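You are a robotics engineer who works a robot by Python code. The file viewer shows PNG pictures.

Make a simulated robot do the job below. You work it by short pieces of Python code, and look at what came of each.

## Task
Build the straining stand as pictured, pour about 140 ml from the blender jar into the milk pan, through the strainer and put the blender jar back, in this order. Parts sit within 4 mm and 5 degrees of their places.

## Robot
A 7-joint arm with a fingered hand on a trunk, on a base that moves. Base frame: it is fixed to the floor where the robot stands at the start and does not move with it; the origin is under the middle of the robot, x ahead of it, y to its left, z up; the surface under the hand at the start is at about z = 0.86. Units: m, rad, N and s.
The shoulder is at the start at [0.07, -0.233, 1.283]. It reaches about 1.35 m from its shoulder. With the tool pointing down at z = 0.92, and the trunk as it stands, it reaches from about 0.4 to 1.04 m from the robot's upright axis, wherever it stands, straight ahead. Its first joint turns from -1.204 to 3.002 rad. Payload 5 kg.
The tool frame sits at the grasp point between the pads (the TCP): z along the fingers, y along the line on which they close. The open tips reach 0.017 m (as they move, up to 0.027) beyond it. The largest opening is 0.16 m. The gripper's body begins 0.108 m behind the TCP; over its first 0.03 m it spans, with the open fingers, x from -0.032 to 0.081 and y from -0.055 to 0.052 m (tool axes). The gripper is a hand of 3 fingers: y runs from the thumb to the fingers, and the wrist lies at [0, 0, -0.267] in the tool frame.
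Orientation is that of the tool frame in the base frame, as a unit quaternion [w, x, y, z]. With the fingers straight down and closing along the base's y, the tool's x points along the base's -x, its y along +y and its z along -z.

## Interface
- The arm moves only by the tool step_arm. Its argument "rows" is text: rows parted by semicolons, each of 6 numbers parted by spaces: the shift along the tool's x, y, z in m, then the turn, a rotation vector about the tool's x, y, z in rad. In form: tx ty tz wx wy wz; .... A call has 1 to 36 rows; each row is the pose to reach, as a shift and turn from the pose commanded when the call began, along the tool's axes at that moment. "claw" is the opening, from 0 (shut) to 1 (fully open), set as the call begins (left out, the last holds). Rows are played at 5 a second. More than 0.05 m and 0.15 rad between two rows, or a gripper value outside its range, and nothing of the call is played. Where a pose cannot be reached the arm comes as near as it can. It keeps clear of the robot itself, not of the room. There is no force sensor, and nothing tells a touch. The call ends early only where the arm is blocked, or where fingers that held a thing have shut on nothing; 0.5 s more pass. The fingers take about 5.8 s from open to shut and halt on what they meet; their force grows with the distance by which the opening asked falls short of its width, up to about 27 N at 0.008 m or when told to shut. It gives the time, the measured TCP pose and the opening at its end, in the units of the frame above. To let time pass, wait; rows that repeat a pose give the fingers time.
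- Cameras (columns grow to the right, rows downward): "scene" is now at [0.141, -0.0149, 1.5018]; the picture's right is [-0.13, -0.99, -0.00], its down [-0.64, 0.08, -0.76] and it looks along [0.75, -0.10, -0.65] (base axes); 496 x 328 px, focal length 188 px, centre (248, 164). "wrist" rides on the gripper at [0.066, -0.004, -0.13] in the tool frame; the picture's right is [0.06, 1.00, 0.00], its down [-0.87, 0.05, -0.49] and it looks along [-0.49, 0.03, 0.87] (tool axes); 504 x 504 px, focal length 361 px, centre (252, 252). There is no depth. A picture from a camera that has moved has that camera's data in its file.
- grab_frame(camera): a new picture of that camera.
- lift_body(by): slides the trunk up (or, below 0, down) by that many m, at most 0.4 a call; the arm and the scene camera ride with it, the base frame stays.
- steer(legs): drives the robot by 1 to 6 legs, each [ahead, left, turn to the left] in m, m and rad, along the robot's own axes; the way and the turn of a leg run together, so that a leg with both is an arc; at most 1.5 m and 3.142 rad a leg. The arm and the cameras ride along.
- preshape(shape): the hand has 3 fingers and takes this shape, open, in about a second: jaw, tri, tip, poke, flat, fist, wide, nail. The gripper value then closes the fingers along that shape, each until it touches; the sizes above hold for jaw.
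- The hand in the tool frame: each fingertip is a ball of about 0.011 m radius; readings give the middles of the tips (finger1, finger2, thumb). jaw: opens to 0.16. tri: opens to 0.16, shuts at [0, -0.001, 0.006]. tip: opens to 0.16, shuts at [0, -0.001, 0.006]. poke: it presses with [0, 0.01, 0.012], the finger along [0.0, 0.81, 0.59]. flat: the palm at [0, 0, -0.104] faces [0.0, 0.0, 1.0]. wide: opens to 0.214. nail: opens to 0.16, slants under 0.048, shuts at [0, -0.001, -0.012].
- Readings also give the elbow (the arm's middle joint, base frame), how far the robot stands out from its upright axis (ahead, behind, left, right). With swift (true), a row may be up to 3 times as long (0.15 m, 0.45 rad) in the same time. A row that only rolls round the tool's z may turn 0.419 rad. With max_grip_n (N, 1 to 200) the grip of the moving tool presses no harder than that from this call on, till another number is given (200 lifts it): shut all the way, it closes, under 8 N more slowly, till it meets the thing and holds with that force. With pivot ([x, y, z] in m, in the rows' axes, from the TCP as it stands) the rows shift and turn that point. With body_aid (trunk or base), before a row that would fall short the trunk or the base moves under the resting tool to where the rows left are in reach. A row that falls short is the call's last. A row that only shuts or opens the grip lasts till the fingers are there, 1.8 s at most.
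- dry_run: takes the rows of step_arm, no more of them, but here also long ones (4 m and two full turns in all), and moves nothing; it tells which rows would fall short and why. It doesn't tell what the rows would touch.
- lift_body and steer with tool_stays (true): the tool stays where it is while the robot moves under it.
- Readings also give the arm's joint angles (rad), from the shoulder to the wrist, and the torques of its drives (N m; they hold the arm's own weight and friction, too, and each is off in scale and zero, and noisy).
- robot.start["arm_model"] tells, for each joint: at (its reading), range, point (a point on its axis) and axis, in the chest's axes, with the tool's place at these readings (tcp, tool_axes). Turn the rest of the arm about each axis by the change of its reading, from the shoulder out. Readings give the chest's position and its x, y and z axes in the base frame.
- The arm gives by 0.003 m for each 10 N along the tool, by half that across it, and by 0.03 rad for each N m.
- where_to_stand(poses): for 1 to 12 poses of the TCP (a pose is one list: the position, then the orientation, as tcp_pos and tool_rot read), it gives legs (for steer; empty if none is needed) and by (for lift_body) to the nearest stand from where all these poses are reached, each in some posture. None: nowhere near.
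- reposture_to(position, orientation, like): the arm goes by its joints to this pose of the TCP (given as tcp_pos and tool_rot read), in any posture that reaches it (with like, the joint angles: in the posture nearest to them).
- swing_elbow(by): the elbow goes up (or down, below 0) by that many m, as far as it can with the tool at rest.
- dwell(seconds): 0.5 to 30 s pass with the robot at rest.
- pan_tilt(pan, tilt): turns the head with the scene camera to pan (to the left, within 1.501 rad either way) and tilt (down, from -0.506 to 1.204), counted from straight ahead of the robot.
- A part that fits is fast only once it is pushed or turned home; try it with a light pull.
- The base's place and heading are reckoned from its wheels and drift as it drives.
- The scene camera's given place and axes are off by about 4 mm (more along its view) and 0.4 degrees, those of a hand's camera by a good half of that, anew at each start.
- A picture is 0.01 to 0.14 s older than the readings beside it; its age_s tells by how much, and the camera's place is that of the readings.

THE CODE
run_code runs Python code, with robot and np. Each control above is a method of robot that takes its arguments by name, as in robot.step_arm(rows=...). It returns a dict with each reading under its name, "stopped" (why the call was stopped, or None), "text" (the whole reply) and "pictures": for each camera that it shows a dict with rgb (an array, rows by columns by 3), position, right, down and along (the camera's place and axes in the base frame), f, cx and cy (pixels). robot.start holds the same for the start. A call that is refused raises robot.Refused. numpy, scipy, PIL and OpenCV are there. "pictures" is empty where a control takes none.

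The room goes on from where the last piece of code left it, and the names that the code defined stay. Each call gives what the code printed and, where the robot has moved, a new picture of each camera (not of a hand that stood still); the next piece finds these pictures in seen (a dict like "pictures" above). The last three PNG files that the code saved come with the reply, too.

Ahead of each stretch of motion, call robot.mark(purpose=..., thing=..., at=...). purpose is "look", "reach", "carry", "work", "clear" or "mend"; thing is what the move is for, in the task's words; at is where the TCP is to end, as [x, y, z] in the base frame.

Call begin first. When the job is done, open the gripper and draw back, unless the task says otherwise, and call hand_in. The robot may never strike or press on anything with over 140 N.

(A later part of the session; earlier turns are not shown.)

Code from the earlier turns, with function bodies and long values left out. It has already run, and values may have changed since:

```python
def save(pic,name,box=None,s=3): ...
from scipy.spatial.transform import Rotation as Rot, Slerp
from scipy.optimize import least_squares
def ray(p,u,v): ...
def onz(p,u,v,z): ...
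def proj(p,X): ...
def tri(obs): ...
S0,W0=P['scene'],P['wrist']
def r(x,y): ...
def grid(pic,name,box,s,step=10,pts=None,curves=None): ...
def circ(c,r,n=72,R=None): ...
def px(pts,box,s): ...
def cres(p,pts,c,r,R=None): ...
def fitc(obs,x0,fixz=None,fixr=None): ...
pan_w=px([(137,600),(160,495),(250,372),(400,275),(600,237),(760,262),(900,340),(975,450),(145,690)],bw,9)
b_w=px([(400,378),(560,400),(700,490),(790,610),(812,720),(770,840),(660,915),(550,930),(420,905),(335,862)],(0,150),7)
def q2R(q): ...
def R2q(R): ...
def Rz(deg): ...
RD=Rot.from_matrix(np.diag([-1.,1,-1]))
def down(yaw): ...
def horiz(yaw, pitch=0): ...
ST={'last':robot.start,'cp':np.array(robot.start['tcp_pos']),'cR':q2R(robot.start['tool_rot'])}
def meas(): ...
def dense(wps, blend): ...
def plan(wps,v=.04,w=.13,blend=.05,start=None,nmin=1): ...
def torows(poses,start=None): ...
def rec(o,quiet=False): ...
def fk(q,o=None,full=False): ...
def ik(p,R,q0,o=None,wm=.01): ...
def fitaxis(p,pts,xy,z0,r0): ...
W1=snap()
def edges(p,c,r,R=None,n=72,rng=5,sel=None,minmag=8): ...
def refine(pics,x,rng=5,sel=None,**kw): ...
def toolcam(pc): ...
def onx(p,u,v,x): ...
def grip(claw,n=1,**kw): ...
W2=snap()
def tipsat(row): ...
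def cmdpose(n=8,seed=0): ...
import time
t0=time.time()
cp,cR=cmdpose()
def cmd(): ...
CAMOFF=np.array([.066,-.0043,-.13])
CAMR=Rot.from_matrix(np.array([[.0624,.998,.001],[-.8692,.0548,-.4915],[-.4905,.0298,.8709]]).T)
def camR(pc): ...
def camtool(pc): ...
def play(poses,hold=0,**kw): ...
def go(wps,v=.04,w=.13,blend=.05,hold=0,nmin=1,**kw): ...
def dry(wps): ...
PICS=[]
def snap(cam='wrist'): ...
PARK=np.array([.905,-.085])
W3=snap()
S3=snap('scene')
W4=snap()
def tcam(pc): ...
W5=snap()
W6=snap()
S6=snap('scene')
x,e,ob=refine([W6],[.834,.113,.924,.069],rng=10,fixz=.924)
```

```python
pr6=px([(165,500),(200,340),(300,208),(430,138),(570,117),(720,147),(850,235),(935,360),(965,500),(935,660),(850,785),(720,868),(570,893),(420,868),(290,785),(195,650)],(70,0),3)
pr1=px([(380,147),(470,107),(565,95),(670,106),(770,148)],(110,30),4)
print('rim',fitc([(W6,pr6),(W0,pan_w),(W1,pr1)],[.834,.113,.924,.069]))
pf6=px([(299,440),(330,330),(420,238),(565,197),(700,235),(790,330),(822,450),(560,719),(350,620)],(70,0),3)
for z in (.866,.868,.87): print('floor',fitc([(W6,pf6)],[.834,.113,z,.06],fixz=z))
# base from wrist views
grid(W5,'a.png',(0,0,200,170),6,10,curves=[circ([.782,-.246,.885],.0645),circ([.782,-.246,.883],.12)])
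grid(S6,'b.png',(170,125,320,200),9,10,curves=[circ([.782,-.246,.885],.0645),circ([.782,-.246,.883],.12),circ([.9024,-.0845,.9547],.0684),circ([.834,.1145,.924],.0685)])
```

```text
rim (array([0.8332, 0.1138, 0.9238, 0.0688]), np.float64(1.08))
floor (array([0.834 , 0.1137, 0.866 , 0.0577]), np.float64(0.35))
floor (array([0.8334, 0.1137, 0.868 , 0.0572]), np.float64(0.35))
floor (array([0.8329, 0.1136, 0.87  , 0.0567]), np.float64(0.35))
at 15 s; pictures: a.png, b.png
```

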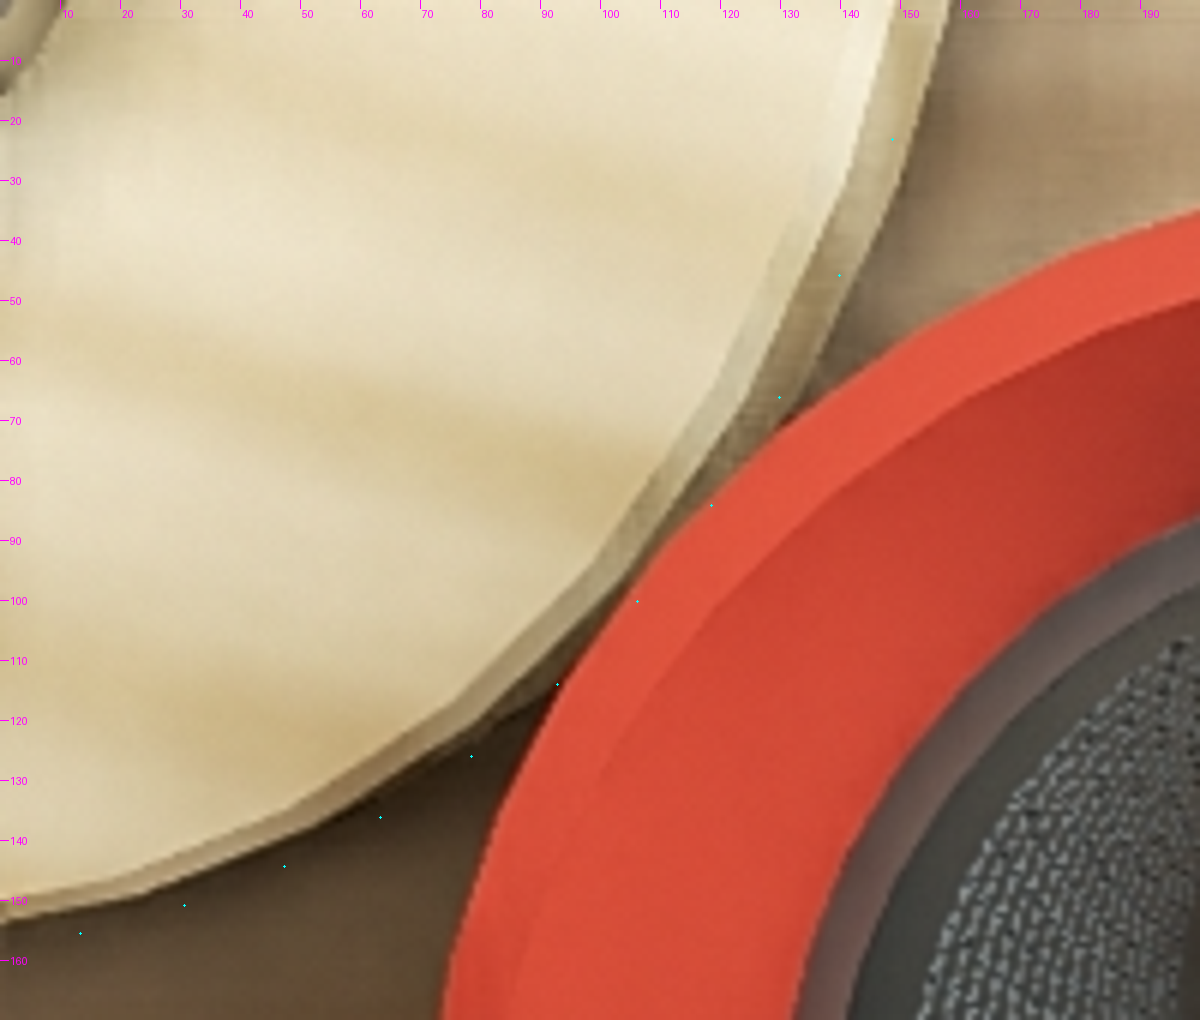

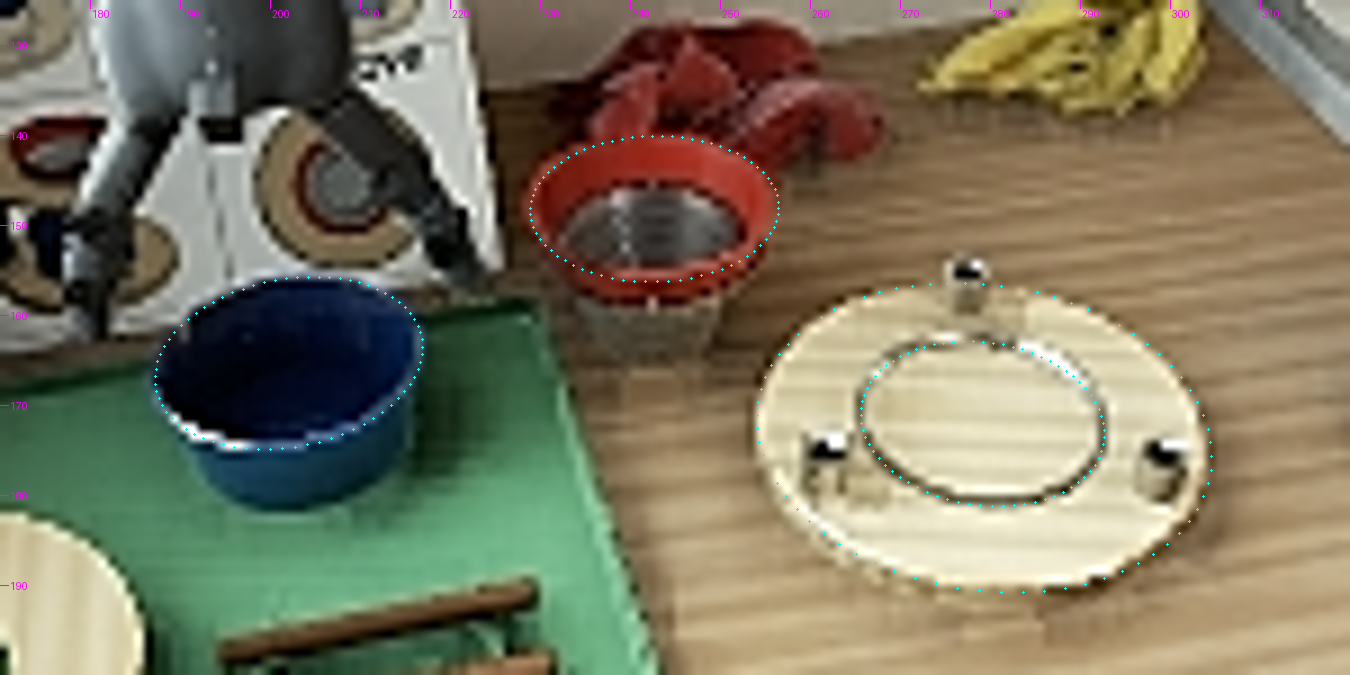

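```python
robot.mark(purpose='reach',thing='milk pan',at=[.833,.1145,.917])
o=go([([.8325,.1150,.917],down(0))],v=.025)
o=grip(0,max_grip_n=14)
W7=snap()
print(refine([tcam(W7)],[.0,-.001,-.007,.069],rng=8,fixr=.069)[:2])
assert .115<o['gripper_width']<.14
robot.mark(purpose='carry',thing='milk pan',at=[.782,-.246,.937])
o=go([([.8325,.115,1.005],down(0)),([.735,-.06,1.02],down(0)),([.782,-.246,1.005],down(0)),([.782,-.246,.985],down(0))],v=.04,blend=.06)
W8=snap();S8=snap('scene')
```

```text
# 7 stopped: None | t 16.1 pos [0.8327, 0.1141, 0.9177] rot [-0.001, 0.0, 1.0, 0.0] w 0.1599
  q [1.871, 0.051, -2.082, 1.403, -1.129, 0.37, 1.358] tau [53.11, 3.58, 11.07, -4.51, 0.52, -0.05, 0.09] elbow [0.613, -0.2306, 1.4336]
  tips [[0.0158, 0.09, 0.0066], [-0.0155, 0.09, 0.0069], [0.0001, -0.0926, 0.0053]]
  rows 5 err mm [ 0.2 -0.9  0.7] deg [0.   0.11 0.  ]
# 8 stopped: None | t 18.1 pos [0.833, 0.1141, 0.918] rot [0.0, 0.0, 1.0, -0.001] w 0.1286
  q [1.871, 0.049, -2.084, 1.401, -1.131, 0.37, 1.358] tau [52.58, 2.91, 8.96, -4.89, 0.41, -0.04, -0.23] elbow [0.6129, -0.228, 1.4343]
  tips [[0.0152, 0.0733, 0.0074], [-0.0152, 0.0736, 0.007], [0.0, -0.0767, 0.0048]]
  cam-tcp minus cmd mm [0.2 0.1 0.7] deg [-0.11  0.07  0.06]
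(array([-0.0004, -0.0008, -0.0049,  0.069 ]), np.float64(0.48))
# 9 stopped: None | t 21.5 pos [0.7816, -0.2455, 0.9844] rot [-0.001, 0.0, 1.0, 0.001] w 0.1281
  q [2.073, 0.623, -2.206, 1.796, -1.169, 0.316, 1.108] tau [46.73, -7.38, 11.71, -4.17, 0.44, -0.13, -0.19] elbow [0.4954, -0.5361, 1.4906]
  tips [[0.0152, 0.0733, 0.0074], [-0.0152, 0.0736, 0.007], [0.0003, -0.0756, 0.0052]]
  rows 14 err mm [-0.4  0.5 -0.6] deg [0.11 0.11 0.  ]
  cam-tcp minus cmd mm [-0.  -0.3  0.1] deg [ 0.09  0.02 -0.08]
at 21 s; pictures: scene, wrist
```

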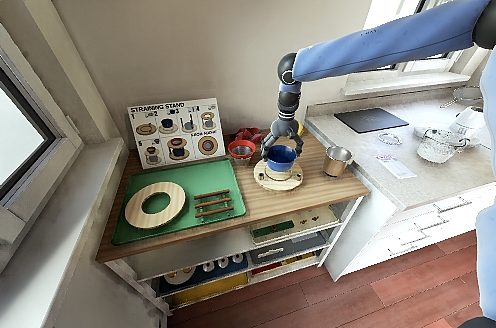

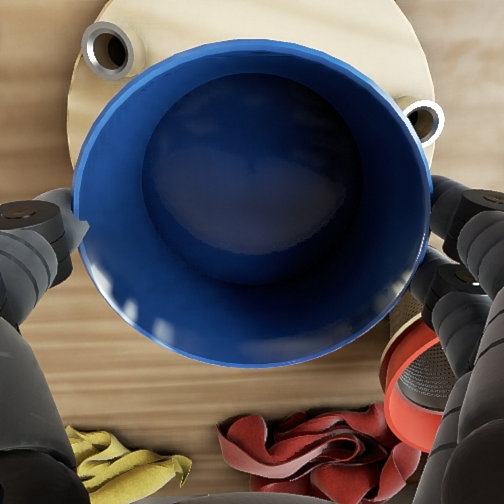

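```python
grid(W8,'a.png',(60,0,160,100),10,10)
grid(W8,'b.png',(380,75,470,165),10,10)
grid(W0,'c.png',(45,210,150,320),10,10)
print(refine([tcam(W8)],[.0,-.001,-.005,.069],rng=4,fixr=.069)[:2])
for pc in (W7,W8): print(refine([tcam(pc)],[.0,-.001,.05,.0572],rng=5,fixz=.05)[:2])
```

```text
(array([-0.0003, -0.0001, -0.0048,  0.069 ]), np.float64(0.46))
(array([-0.001 , -0.0004,  0.05  ,  0.0574]), np.float64(0.13))
(array([-0.0008, -0.0002,  0.05  ,  0.0574]), np.float64(0.16))
at 21 s; pictures: a.png, b.png, c.png
```

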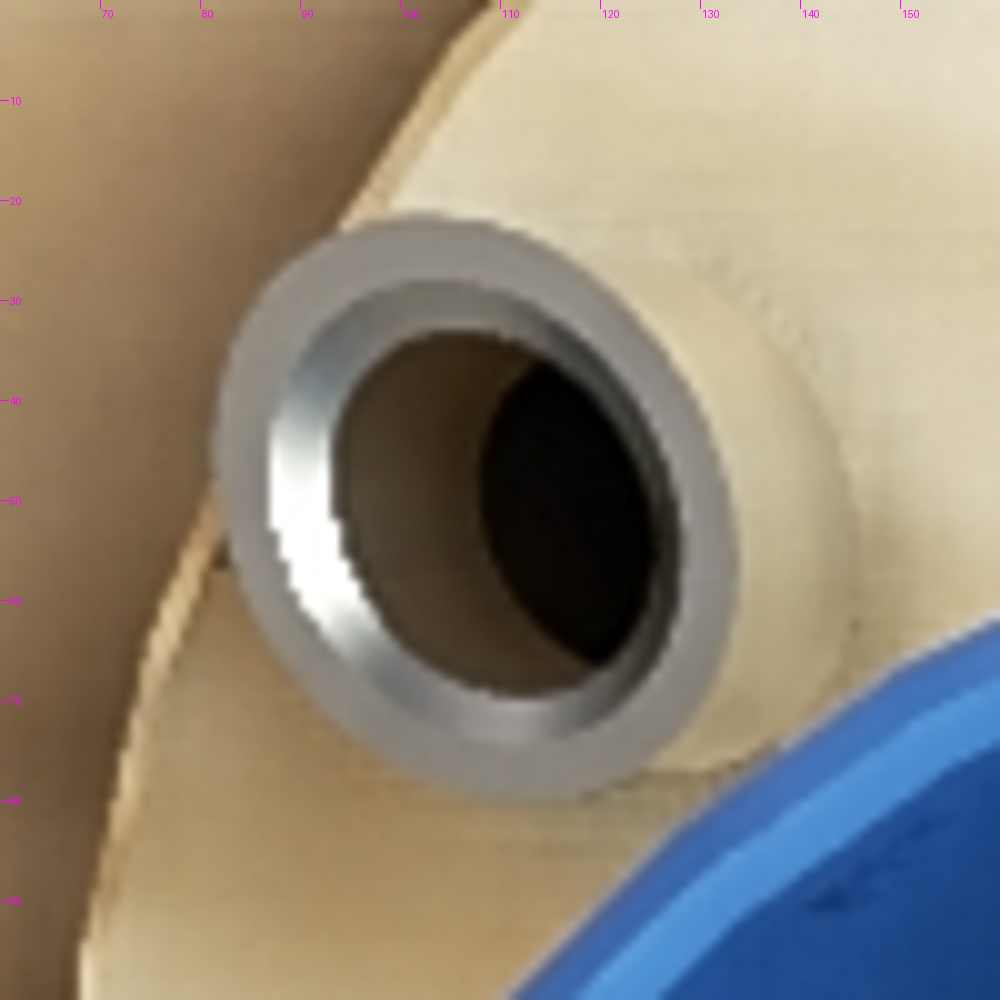

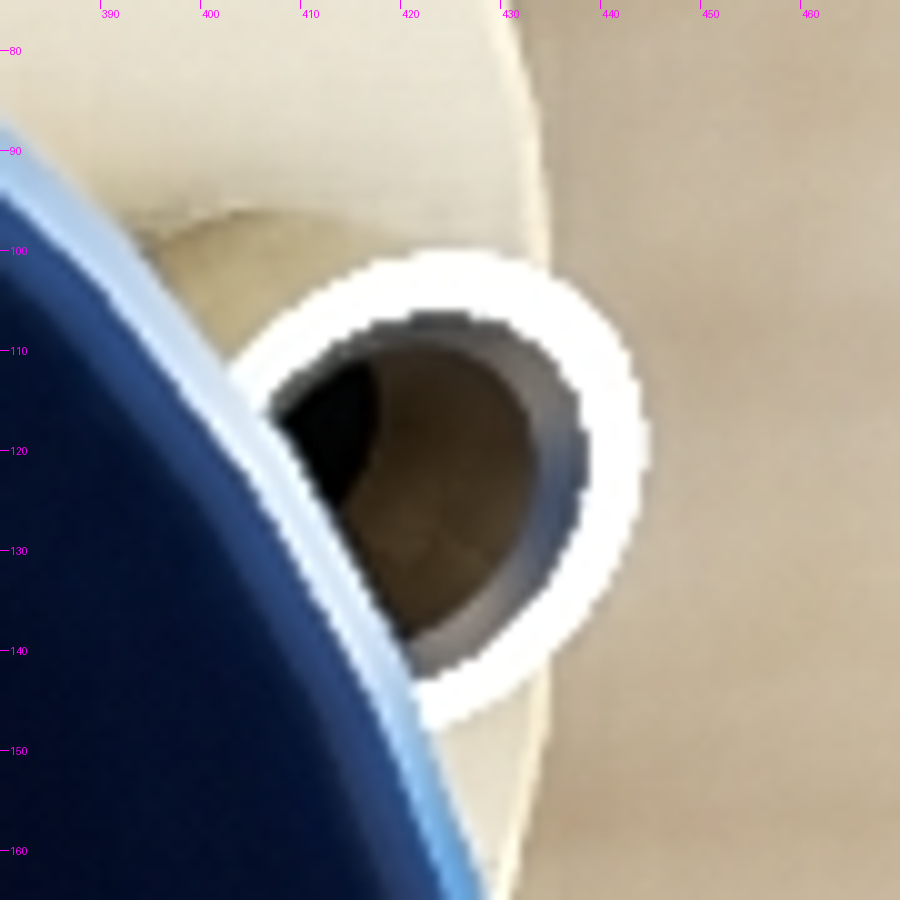

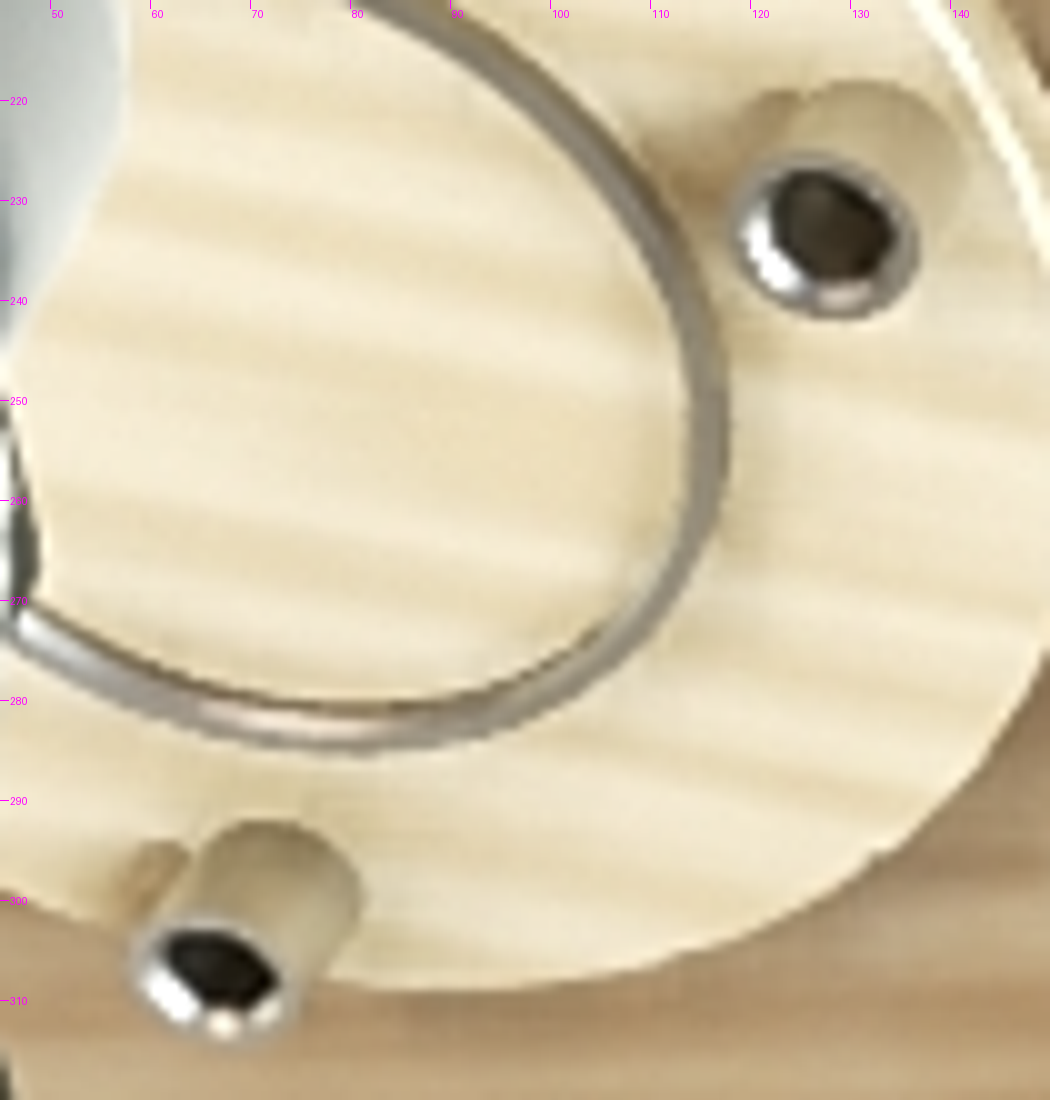

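```python
C8=px([(213,450),(240,320),(330,238),(425,213),(540,243),(650,330),(720,460),(738,560),(715,685),(630,775),(520,802),(400,765),(285,660),(232,555)],(60,0),10)
A8=px([(235,360),(330,287),(460,248),(560,280),(625,350),(650,440),(625,555),(545,655),(440,725)],(380,75),10)
A0=px([(730,225),(755,170),(815,152),(880,178),(920,245),(895,303),(835,321),(765,293)],(45,210),10)
B0=px([(131,972),(155,927),(205,914),(268,938),(302,995),(280,1034),(230,1046),(165,1023)],(45,210),10)
def socks(x): return [np.array([x[0]+x[3]*np.cos(x[4]+k*2*np.pi/3),x[1]+x[3]*np.sin(x[4]+k*2*np.pi/3),x[2]]) for k in range(3)]
def f(x):
    B,A,C=socks(x)
    return np.r_[cres(W8,C8,C,x[5]),cres(W8,A8,A,x[5]),cres(W0,A0,A,x[5]),cres(W0,B0,B,x[5])]
s=least_squares(f,[.781,-.245,.91,.097,-.13,.0135],x_scale=.001,diff_step=1e-5);print(s.x,np.degrees(s.x[4]),np.sqrt(np.mean(s.fun**2)));BX=s.x
SB,SA,SC=socks(BX);print(SB,SA,SC)
print('A only',fitc([(W8,A8),(W0,A0)],np.r_[SA,.0135]))
print('C',fitc([(W8,C8)],np.r_[SC,.0135],fixz=BX[2]))
Cc=fitc([(W8,C8)],np.r_[SC,.0135],fixz=BX[2])[0]
print('chamfer',fitc([(W8,px([(268,460),(300,345),(435,280),(560,325),(650,430),(682,550),(640,680),(510,743),(380,690),(295,580)],(60,0),10))],np.r_[SC,.01],fixz=BX[2]))
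print('bore',fitaxis(W8,px([(333,470),(365,375),(460,330),(550,362),(620,440),(655,545),(620,650),(520,697),(420,660),(355,570)],(60,0),10),Cc[:2],.905,.008))
print('foot',fitaxis(W8,px([(740,300),(820,410),(860,550),(850,630),(760,755),(680,773)],(60,0),10),Cc[:2],.885,.013))
print('wire',fitaxis(W0,b_w,BX[:2],.885,.064), fitc([(W0,b_w)],[.78,-.245,.885,.064],fixz=.885))
```

```text
[ 0.7832 -0.2465  0.9064  0.0983 -0.1499  0.013 ] -8.591403847085571 0.26850391734986795
[ 0.8804 -0.2612  0.9064] [ 0.7473 -0.155   0.9064] [ 0.7219 -0.3233  0.9064]
A only (array([ 0.7473, -0.1551,  0.9065,  0.013 ]), np.float64(0.29))
C (array([ 0.7218, -0.3233,  0.9064,  0.013 ]), np.float64(0.2))
chamfer (array([ 0.7218, -0.3234,  0.9064,  0.0102]), np.float64(0.16))
bore (array([0.9042, 0.0081]), np.float64(0.2321829147945349))
foot (array([0.8834, 0.0133]), np.float64(0.3073715341038509))
wire (array([0.885 , 0.0647]), np.float64(0.3539775526013238)) (array([ 0.783 , -0.2469,  0.885 ,  0.0649]), np.float64(0.33))
at 21 s; pictures: none, as the robot has not moved
```

```python
robot.mark(purpose='carry',thing='milk pan',at=[.7828,-.2463,.935])
o=go([([.7828,-.2463,.96],down(0)),([.7828,-.2463,.9345],down(0))],v=.015)
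W9=snap();S9=snap('scene')
print(refine([tcam(W9)],[.0,-.001,.05,.0572],rng=5,fixz=.05)[:2])
print(refine([W9],[.783,-.2465,.94,.069],rng=4,fixr=.069)[:2])
grid(S9,'a.png',(240,125,375,205),9,10,curves=[circ([.7832,-.2465,.885],.0649)])
# rod poses
q=np.array(o['joint angles'])
for nm,p,R in [('pick',[.66,.04,.885],down(98))]:
    qp,e=ik(np.array(p),R,q+[0,0,0,0,0,0,-1.5]);print(nm,qp,e)
for h in (-60,-40,-20,0,20,40):
    for nm,S in (('B',SB),('A',SA),('C',SC)):
        best=None
        for q7 in (-2,0,2):
            qq,e=ik(np.r_[S[:2],1.0],horiz(h),np.r_[1.3,.6,-1.8,2,0,1,q7])
            if best is None or e<best[1]-1e-3: best=(qq,e)
        print(h,nm,np.round(best[0],2),round(best[1],3),fk(best[0],full=True)[2][3])
```

```text
# 10 stopped: None | t 23.0 pos [0.7838, -0.2476, 0.936] rot [-0.001, 0.0, 1.0, 0.001] w 0.1281
  q [1.977, 0.639, -2.164, 1.78, -1.175, 0.241, 1.093] tau [48.3, -8.13, 12.54, -2.54, 0.41, -0.02, 0.04] elbow [0.5088, -0.5436, 1.448]
  tips [[0.0152, 0.0733, 0.0074], [-0.0152, 0.0736, 0.007], [0.0003, -0.0756, 0.0052]]
  rows 6 err mm [ 1.  -1.3  1.5] deg [0.11 0.11 0.  ]
  cam-tcp minus cmd mm [ 0.3 -1.1  1.7] deg [0.01 0.05 0.05]
(array([-0.0008, -0.0002,  0.05  ,  0.0574]), np.float64(0.17))
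(array([ 0.7834, -0.2476,  0.9413,  0.069 ]), np.float64(0.48))
pick [ 1.8565  0.2571 -2.0259  1.9149 -1.1255  0.1356 -0.0856] 0.00020120967150886668
-60 B [ 0.43 -0.35 -0.2   1.62  1.29  0.09  0.98] 0.001 [ 0.3233 -0.0372  0.8196]
-60 A [ 0.24 -0.4  -0.47  1.82  1.46  0.21  0.91] 0.001 [0.2253 0.     0.7949]
-60 C [ 0.68 -0.4   0.69  0.86 -1.47  2.01 -1.07] 2.7 [ 0.4232 -0.0379  0.8897]
-40 B [ 0.31 -0.13 -0.35  1.86  1.14 -0.27  1.01] 0.001 [ 0.2719 -0.1515  0.763 ]
-40 A [ 0.13 -0.22 -0.58  2.05  1.29 -0.09  0.86] 0.0 [ 0.1737 -0.0929  0.7475]
-40 C [ 0.1   0.06 -0.45  2.22  1.3  -0.34  0.92] 0.001 [ 0.1607 -0.2508  0.7266]
-20 B [ 1.75  0.63 -2.32  2.04 -0.4  -1.74 -2.09] 0.001 [ 0.5386 -0.5455  1.3385]
-20 A [ 0.14  0.11 -0.71  2.21  1.24 -0.45  1.01] 0.001 [ 0.1802 -0.2732  0.7312]
-20 C [ 1.68  0.84 -2.31  2.34 -0.65 -1.97 -1.92] 0.001 [ 0.4669 -0.6365  1.3007]
0 B [ 0.51  0.84 -0.96  2.07  0.74 -0.73  2.13] 0.001 [ 0.2857 -0.6335  0.9459]
0 A [ 1.84  0.45 -2.5   2.31 -0.64 -1.88 -1.7 ] 0.002 [ 0.5762 -0.462   1.3886]
0 C [ 0.74  1.15 -1.55  2.34  1.24 -0.68  2.06] 0.001 [ 0.25   -0.7322  1.0849]
20 B [ 0.84  1.11 -1.34  2.02  0.49 -0.41  2.63] 0.001 [ 0.2899 -0.7211  1.0977]
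20 A [ 0.79  1.03 -1.5   2.29  0.82 -0.6   2.26] 0.001 [ 0.3017 -0.6972  1.0557]
20 C [ 1.    1.37 -1.77  2.27  0.78 -0.34  2.55] 0.001 [ 0.1937 -0.7784  1.1938]
40 B [ 0.92  1.16 -1.35  1.88  0.28  0.06  2.79] 0.001 [ 0.2802 -0.7371  1.1328]
40 A [ 0.97  1.18 -1.59  2.2   0.48 -0.2   2.61] 0.001 [ 0.2773 -0.7403  1.1394]
40 C [ 1.1   1.44 -1.77  2.13  0.51  0.11  2.75] 0.001 [ 0.1663 -0.788   1.2249]
at 23 s; pictures: scene, wrist, a.png
```

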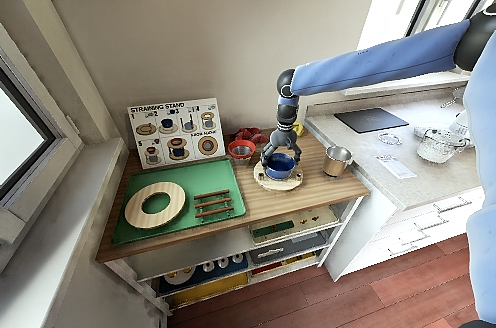

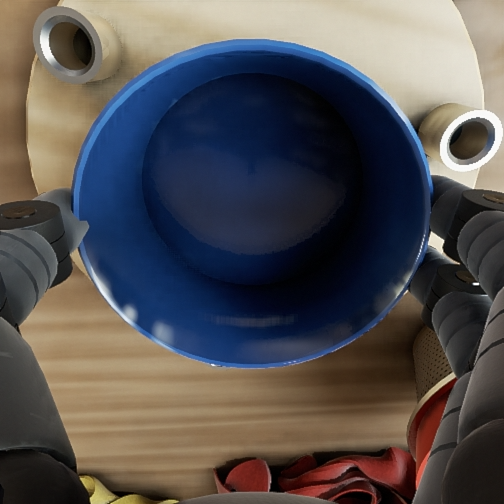

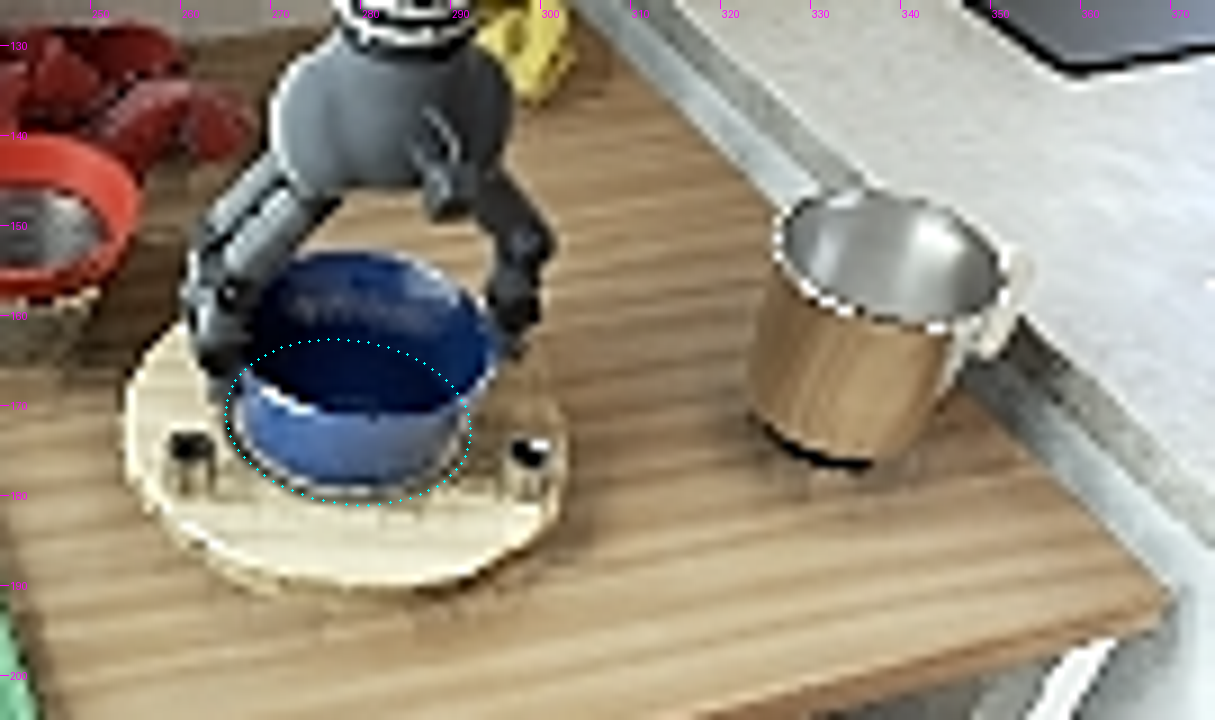

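```python
for S in (SA,SC): print(refine([W9],np.r_[S,.013],rng=3,fixz=.9064)[:2],refine([W9],np.r_[S,.0102],rng=3,fixz=.9064)[:2])
print(robot.start['text'].count('x'))
for h in (-40,-20,0,20):
    for nm,S in (('B',SB),('A',SA),('C',SC)):
        print('---',h,nm)
        dry([([.78,-.246,1.02],down(0)),([.66,.04,.98],down(98)),([.66,.04,.885],down(98)),([.66,.04,1.0],down(98)),(np.r_[S[:2],1.06],horiz(h)),(np.r_[S[:2],1.0],horiz(h))])
```

```text
(array([ 0.7463, -0.1548,  0.9064,  0.0132]), np.float64(0.21)) (array([ 0.7464, -0.1548,  0.9064,  0.0101]), np.float64(0.2))
(array([ 0.721 , -0.3227,  0.9064,  0.013 ]), np.float64(0.17)) (array([ 0.721 , -0.3228,  0.9064,  0.0103]), np.float64(0.18))
2
--- -40 B
would fall short: row 5, 6 (row 5: joint 3, 5 at its end (1 is at the shoulder); short by 0.114 m and 0.576 rad; another posture of the arm reaches the last pose; with body_aid the robot looks for a place from which the rows are in reach)
fingertips at the last pose, as now bent (base frame): [[0.839, -0.321, 1.015], [0.838, -0.322, 0.985], [0.933, -0.206, 1.0]]
--- -40 A
would fall short: row 5, 6 (row 5: the arm would meet the robot's body; short by 0.082 m and 0.698 rad; the last pose is in reach with the trunk moved by 0.05 m; with body_aid the robot looks for a place from which the rows are in reach)
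fingertips at the last pose, as now bent (base frame): [[0.706, -0.215, 1.015], [0.705, -0.216, 0.985], [0.8, -0.1, 1.0]]
--- -40 C
would fall short: row 5, 6 (row 5: joint 3, 5 at its end (1 is at the shoulder); short by 0.114 m and 0.593 rad; another posture of the arm reaches the last pose; with body_aid the robot looks for a place from which the rows are in reach)
fingertips at the last pose, as now bent (base frame): [[0.68, -0.383, 1.015], [0.68, -0.384, 0.985], [0.775, -0.268, 1.0]]
--- -20 B
would fall short: row 5, 6 (row 5: joint 3, 5 at its end (1 is at the shoulder); short by 0.11 m and 0.593 rad; another posture of the arm reaches the last pose; with body_aid the robot looks for a place from which the rows are in reach)
fingertips at the last pose, as now bent (base frame): [[0.862, -0.332, 1.015], [0.861, -0.333, 0.985], [0.911, -0.191, 1.0]]
--- -20 A
would fall short: row 5, 6 (row 5: the arm would meet the robot's body; short by 0.074 m and 0.681 rad; another posture of the arm reaches the last pose; with body_aid the robot looks for a place from which the rows are in reach)
fingertips at the last pose, as now bent (base frame): [[0.729, -0.226, 1.015], [0.728, -0.227, 0.985], [0.778, -0.085, 1.0]]
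--- -20 C
would fall short: row 5, 6 (row 5: joint 3, 5 at its end (1 is at the shoulder); short by 0.125 m and 0.681 rad; another posture of the arm reaches the last pose; with body_aid the robot looks for a place from which the rows are in reach)
fingertips at the last pose, as now bent (base frame): [[0.703, -0.394, 1.015], [0.703, -0.395, 0.985], [0.753, -0.253, 1.0]]
--- 0 B
would fall short: row 5, 6 (row 5: joint 3, 5 at its end (1 is at the shoulder); short by 0.115 m and 0.698 rad; another posture of the arm reaches the last pose; with body_aid the robot looks for a place from which the rows are in reach)
fingertips at the last pose, as now bent (base frame): [[0.887, -0.334, 1.015], [0.887, -0.335, 0.985], [0.885, -0.185, 1.0]]
--- 0 A
would fall short: row 5, 6 (row 5: the arm would meet the robot's body; short by 0.076 m and 0.768 rad; another posture of the arm reaches the last pose; with body_aid the robot looks for a place from which the rows are in reach)
fingertips at the last pose, as now bent (base frame): [[0.754, -0.228, 1.015], [0.754, -0.229, 0.985], [0.752, -0.079, 1.0]]
--- 0 C
would fall short: row 5, 6 (row 5: joint 3, 5 at its end (1 is at the shoulder); short by 0.143 m and 0.855 rad; another posture of the arm reaches the last pose; with body_aid the robot looks for a place from which the rows are in reach)
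fingertips at the last pose, as now bent (base frame): [[0.729, -0.396, 1.015], [0.729, -0.397, 0.985], [0.727, -0.247, 1.0]]
--- 20 B
every row is in reach
fingertips at the last pose, as now bent (base frame): [[0.912, -0.327, 1.015], [0.912, -0.328, 0.985], [0.859, -0.188, 1.0]]
--- 20 A
every row is in reach
fingertips at the last pose, as now bent (base frame): [[0.779, -0.221, 1.015], [0.779, -0.222, 0.985], [0.726, -0.082, 1.0]]
--- 20 C
every row is in reach
fingertips at the last pose, as now bent (base frame): [[0.753, -0.389, 1.015], [0.754, -0.39, 0.985], [0.701, -0.25, 1.0]]
at 23 s; pictures: scene, wrist
```

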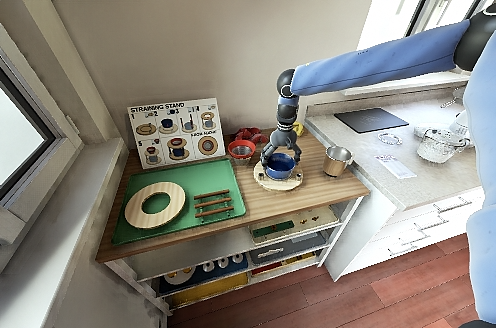

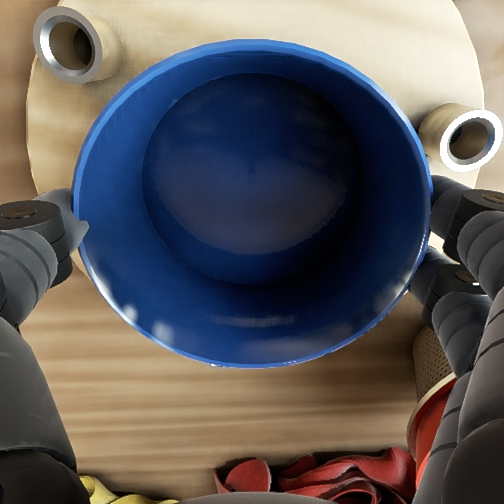

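```python
RODS=[]
for a,b in [((378,792),(660,772)),((374,877),(668,855)),((367,970),(677,945))]:
    L_,R_=onz(W0,*r(*a),.879),onz(W0,*r(*b),.879); RODS.append((L_,R_)); d=R_-L_
    print((L_+R_)/2,np.linalg.norm(d),np.degrees(np.arctan2(d[0],-d[1])))
PITCH=10
def pickR(yaw): return down(yaw)*Rot.from_euler('y',-PITCH,degrees=True)
U=np.array([np.sin(np.radians(8)),-np.cos(np.radians(8)),0])
g=(RODS[0][0]+RODS[0][1])/2+.013*U
robot.mark(purpose='clear',thing='milk pan',at=[.7828,-.2463,1.0])
o=play([(np.array([.7826,-.246,.934]),down(0))],hold=3,claw=1)
W10=snap()
o=go([([.7826,-.246,.985],down(0))],v=.04)
W11=snap()
robot.mark(purpose='reach',thing='first rod',at=list(g+[0,0,.005]))
o=go([([.76,-.20,1.02],down(15)),(g+[0,-.01,.12],pickR(92)),(g+[0,0,.06],pickR(98))],claw=.024/.16,w=.11,blend=.06)
W12=snap();S12=snap('scene')
for pc in (W10,W11):
    print('pan',refine([pc],[.783,-.2465,.941,.069],rng=5,fixr=.069)[:2])
    for S in (SA,SC): print(refine([pc],np.r_[S,.0102],rng=3,fixz=.9064)[:2])
save(W11,'a.png',None,2)
```

```text
[0.6835 0.0688 0.879 ] 0.15166394077251666 7.8032361762508495
[0.6385 0.0623 0.879 ] 0.15090835038833433 7.83181303166522
[0.594  0.0563 0.879 ] 0.15159059726808333 7.945600810938809
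# 11 stopped: None | t 24.7 pos [0.7845, -0.2456, 0.9343] rot [0.0, 0.0, 1.0, 0.001] w 0.16
  q [1.976, 0.637, -2.162, 1.778, -1.173, 0.241, 1.094] tau [46.95, -6.2, 11.73, -3.52, 0.34, -0.01, -0.05] elbow [0.5131, -0.5426, 1.4468]
  tips [[0.015, 0.0908, 0.0072], [-0.0148, 0.0912, 0.0061], [0.0001, -0.092, 0.005]]
  rows 4 err mm [1.9 0.4 0.3] deg [0.11 0.   0.  ]
  cam-tcp minus cmd mm [ 0.7 -1.2  0.5] deg [-0.    0.03 -0.02]
# 12 stopped: None | t 25.9 pos [0.7818, -0.2464, 0.9843] rot [-0.001, 0.0, 1.0, 0.001] w 0.16
  q [2.028, 0.646, -2.133, 1.784, -1.23, 0.29, 1.086] tau [45.93, -7.32, 10.44, -3.52, 0.21, 0.19, -0.01] elbow [0.4993, -0.5457, 1.4732]
  tips [[0.015, 0.0908, 0.0072], [-0.0148, 0.0912, 0.0061], [0.0001, -0.092, 0.005]]
  rows 3 err mm [-0.8 -0.4 -0.7] deg [0.11 0.11 0.  ]
  cam-tcp minus cmd mm [ 1.2 -0.9 -0.5] deg [ 0.   -0.01 -0.03]
# 13 stopped: None | t 30.1 pos [0.6852, 0.0577, 0.9378] rot [-0.058, 0.753, -0.652, -0.066] w 0.0236
  q [1.974, 0.314, -2.089, 1.918, -0.908, 0.25, -0.11] tau [46.17, 0.17, 10.81, -2.26, 0.95, -0.06, -0.18] elbow [0.5784, -0.3772, 1.4799]
  tips [[0.0157, 0.022, 0.0061], [-0.0149, 0.0231, 0.0066], [0.0004, -0.0241, 0.0049]]
  rows 18 err mm [-0.1  1.7 -1.2] deg [ 0.09 -0.06  0.22]
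  cam-tcp minus cmd mm [-0.4 -0.4 -1.3] deg [-0.07 -0.1   0.08]
pan (array([ 0.7837, -0.2482,  0.9394,  0.069 ]), np.float64(0.26))
(array([ 0.7467, -0.1547,  0.9064,  0.0112]), np.float64(0.6))
(array([ 0.7211, -0.3238,  0.9064,  0.0102]), np.float64(0.13))
pan (array([ 0.7848, -0.2473,  0.9393,  0.069 ]), np.float64(0.26))
(array([ 0.7476, -0.1557,  0.9064,  0.01  ]), np.float64(0.34))
(array([ 0.7222, -0.3231,  0.9064,  0.0102]), np.float64(0.19))
at 30 s; pictures: scene, wrist, a.png
```

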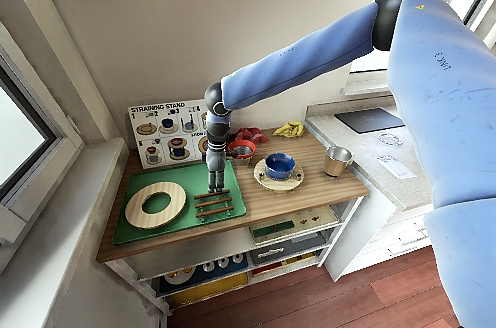

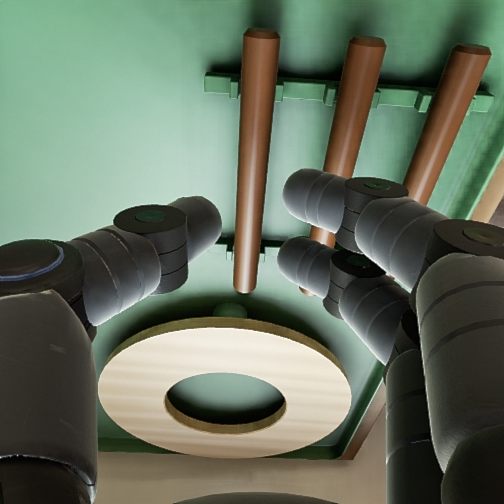

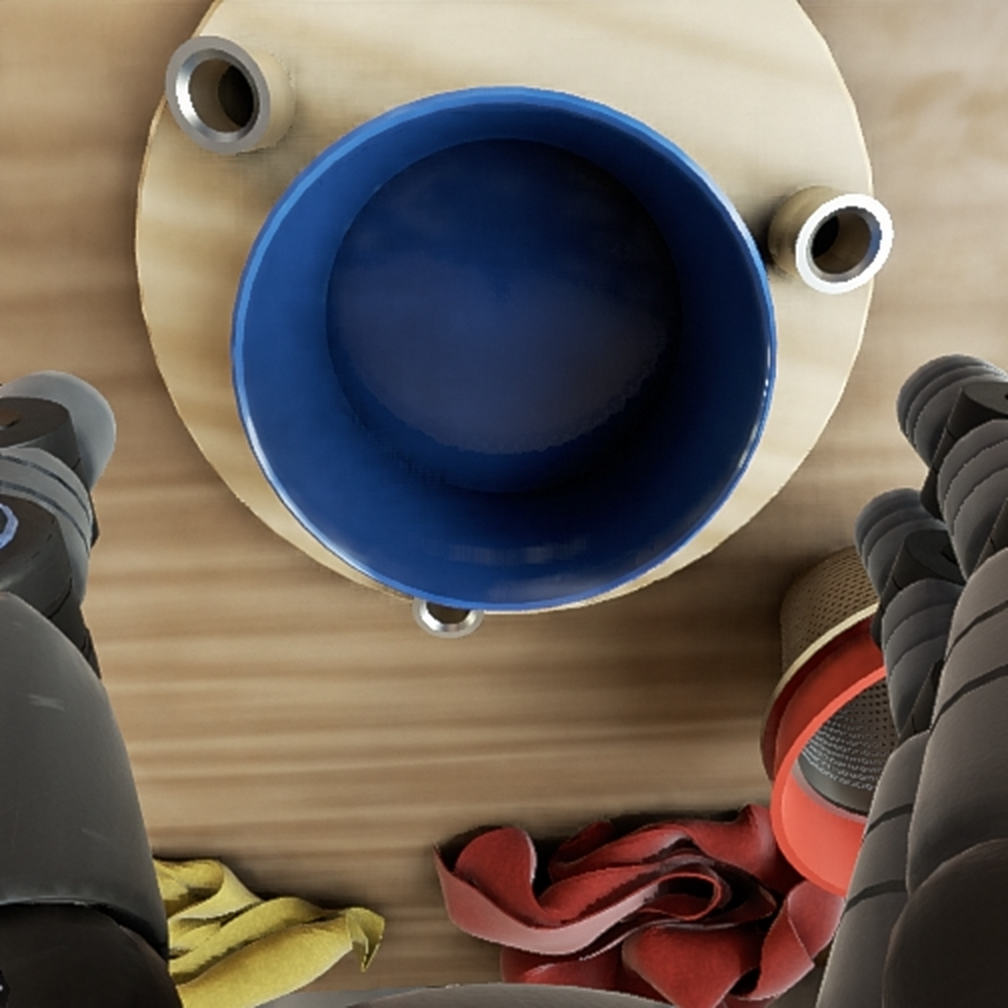

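```python
T12=tcam(W12)
print('f1 dip',onx(T12,376,184,.026),'f1 pip',onx(T12,485,232,.028),'th ip',onx(T12,150,215,.012),'th mp',onx(T12,22,260,.014))
grid(W12,'a.png',(190,10,504,330),4,20,curves=[np.linspace(a,b,12) for a,b in RODS])
grid(W12,'b.png',(85,285,365,470),5,10)
grid(W0,'c.png',(220,85,400,215),7,10)
```

```text
f1 dip [ 0.026   0.0432 -0.0037] f1 pip [ 0.028   0.0592 -0.045 ] th ip [ 0.012  -0.0376 -0.0113] th mp [ 0.014  -0.0616 -0.0487]
at 30 s; pictures: a.png, b.png, c.png
```

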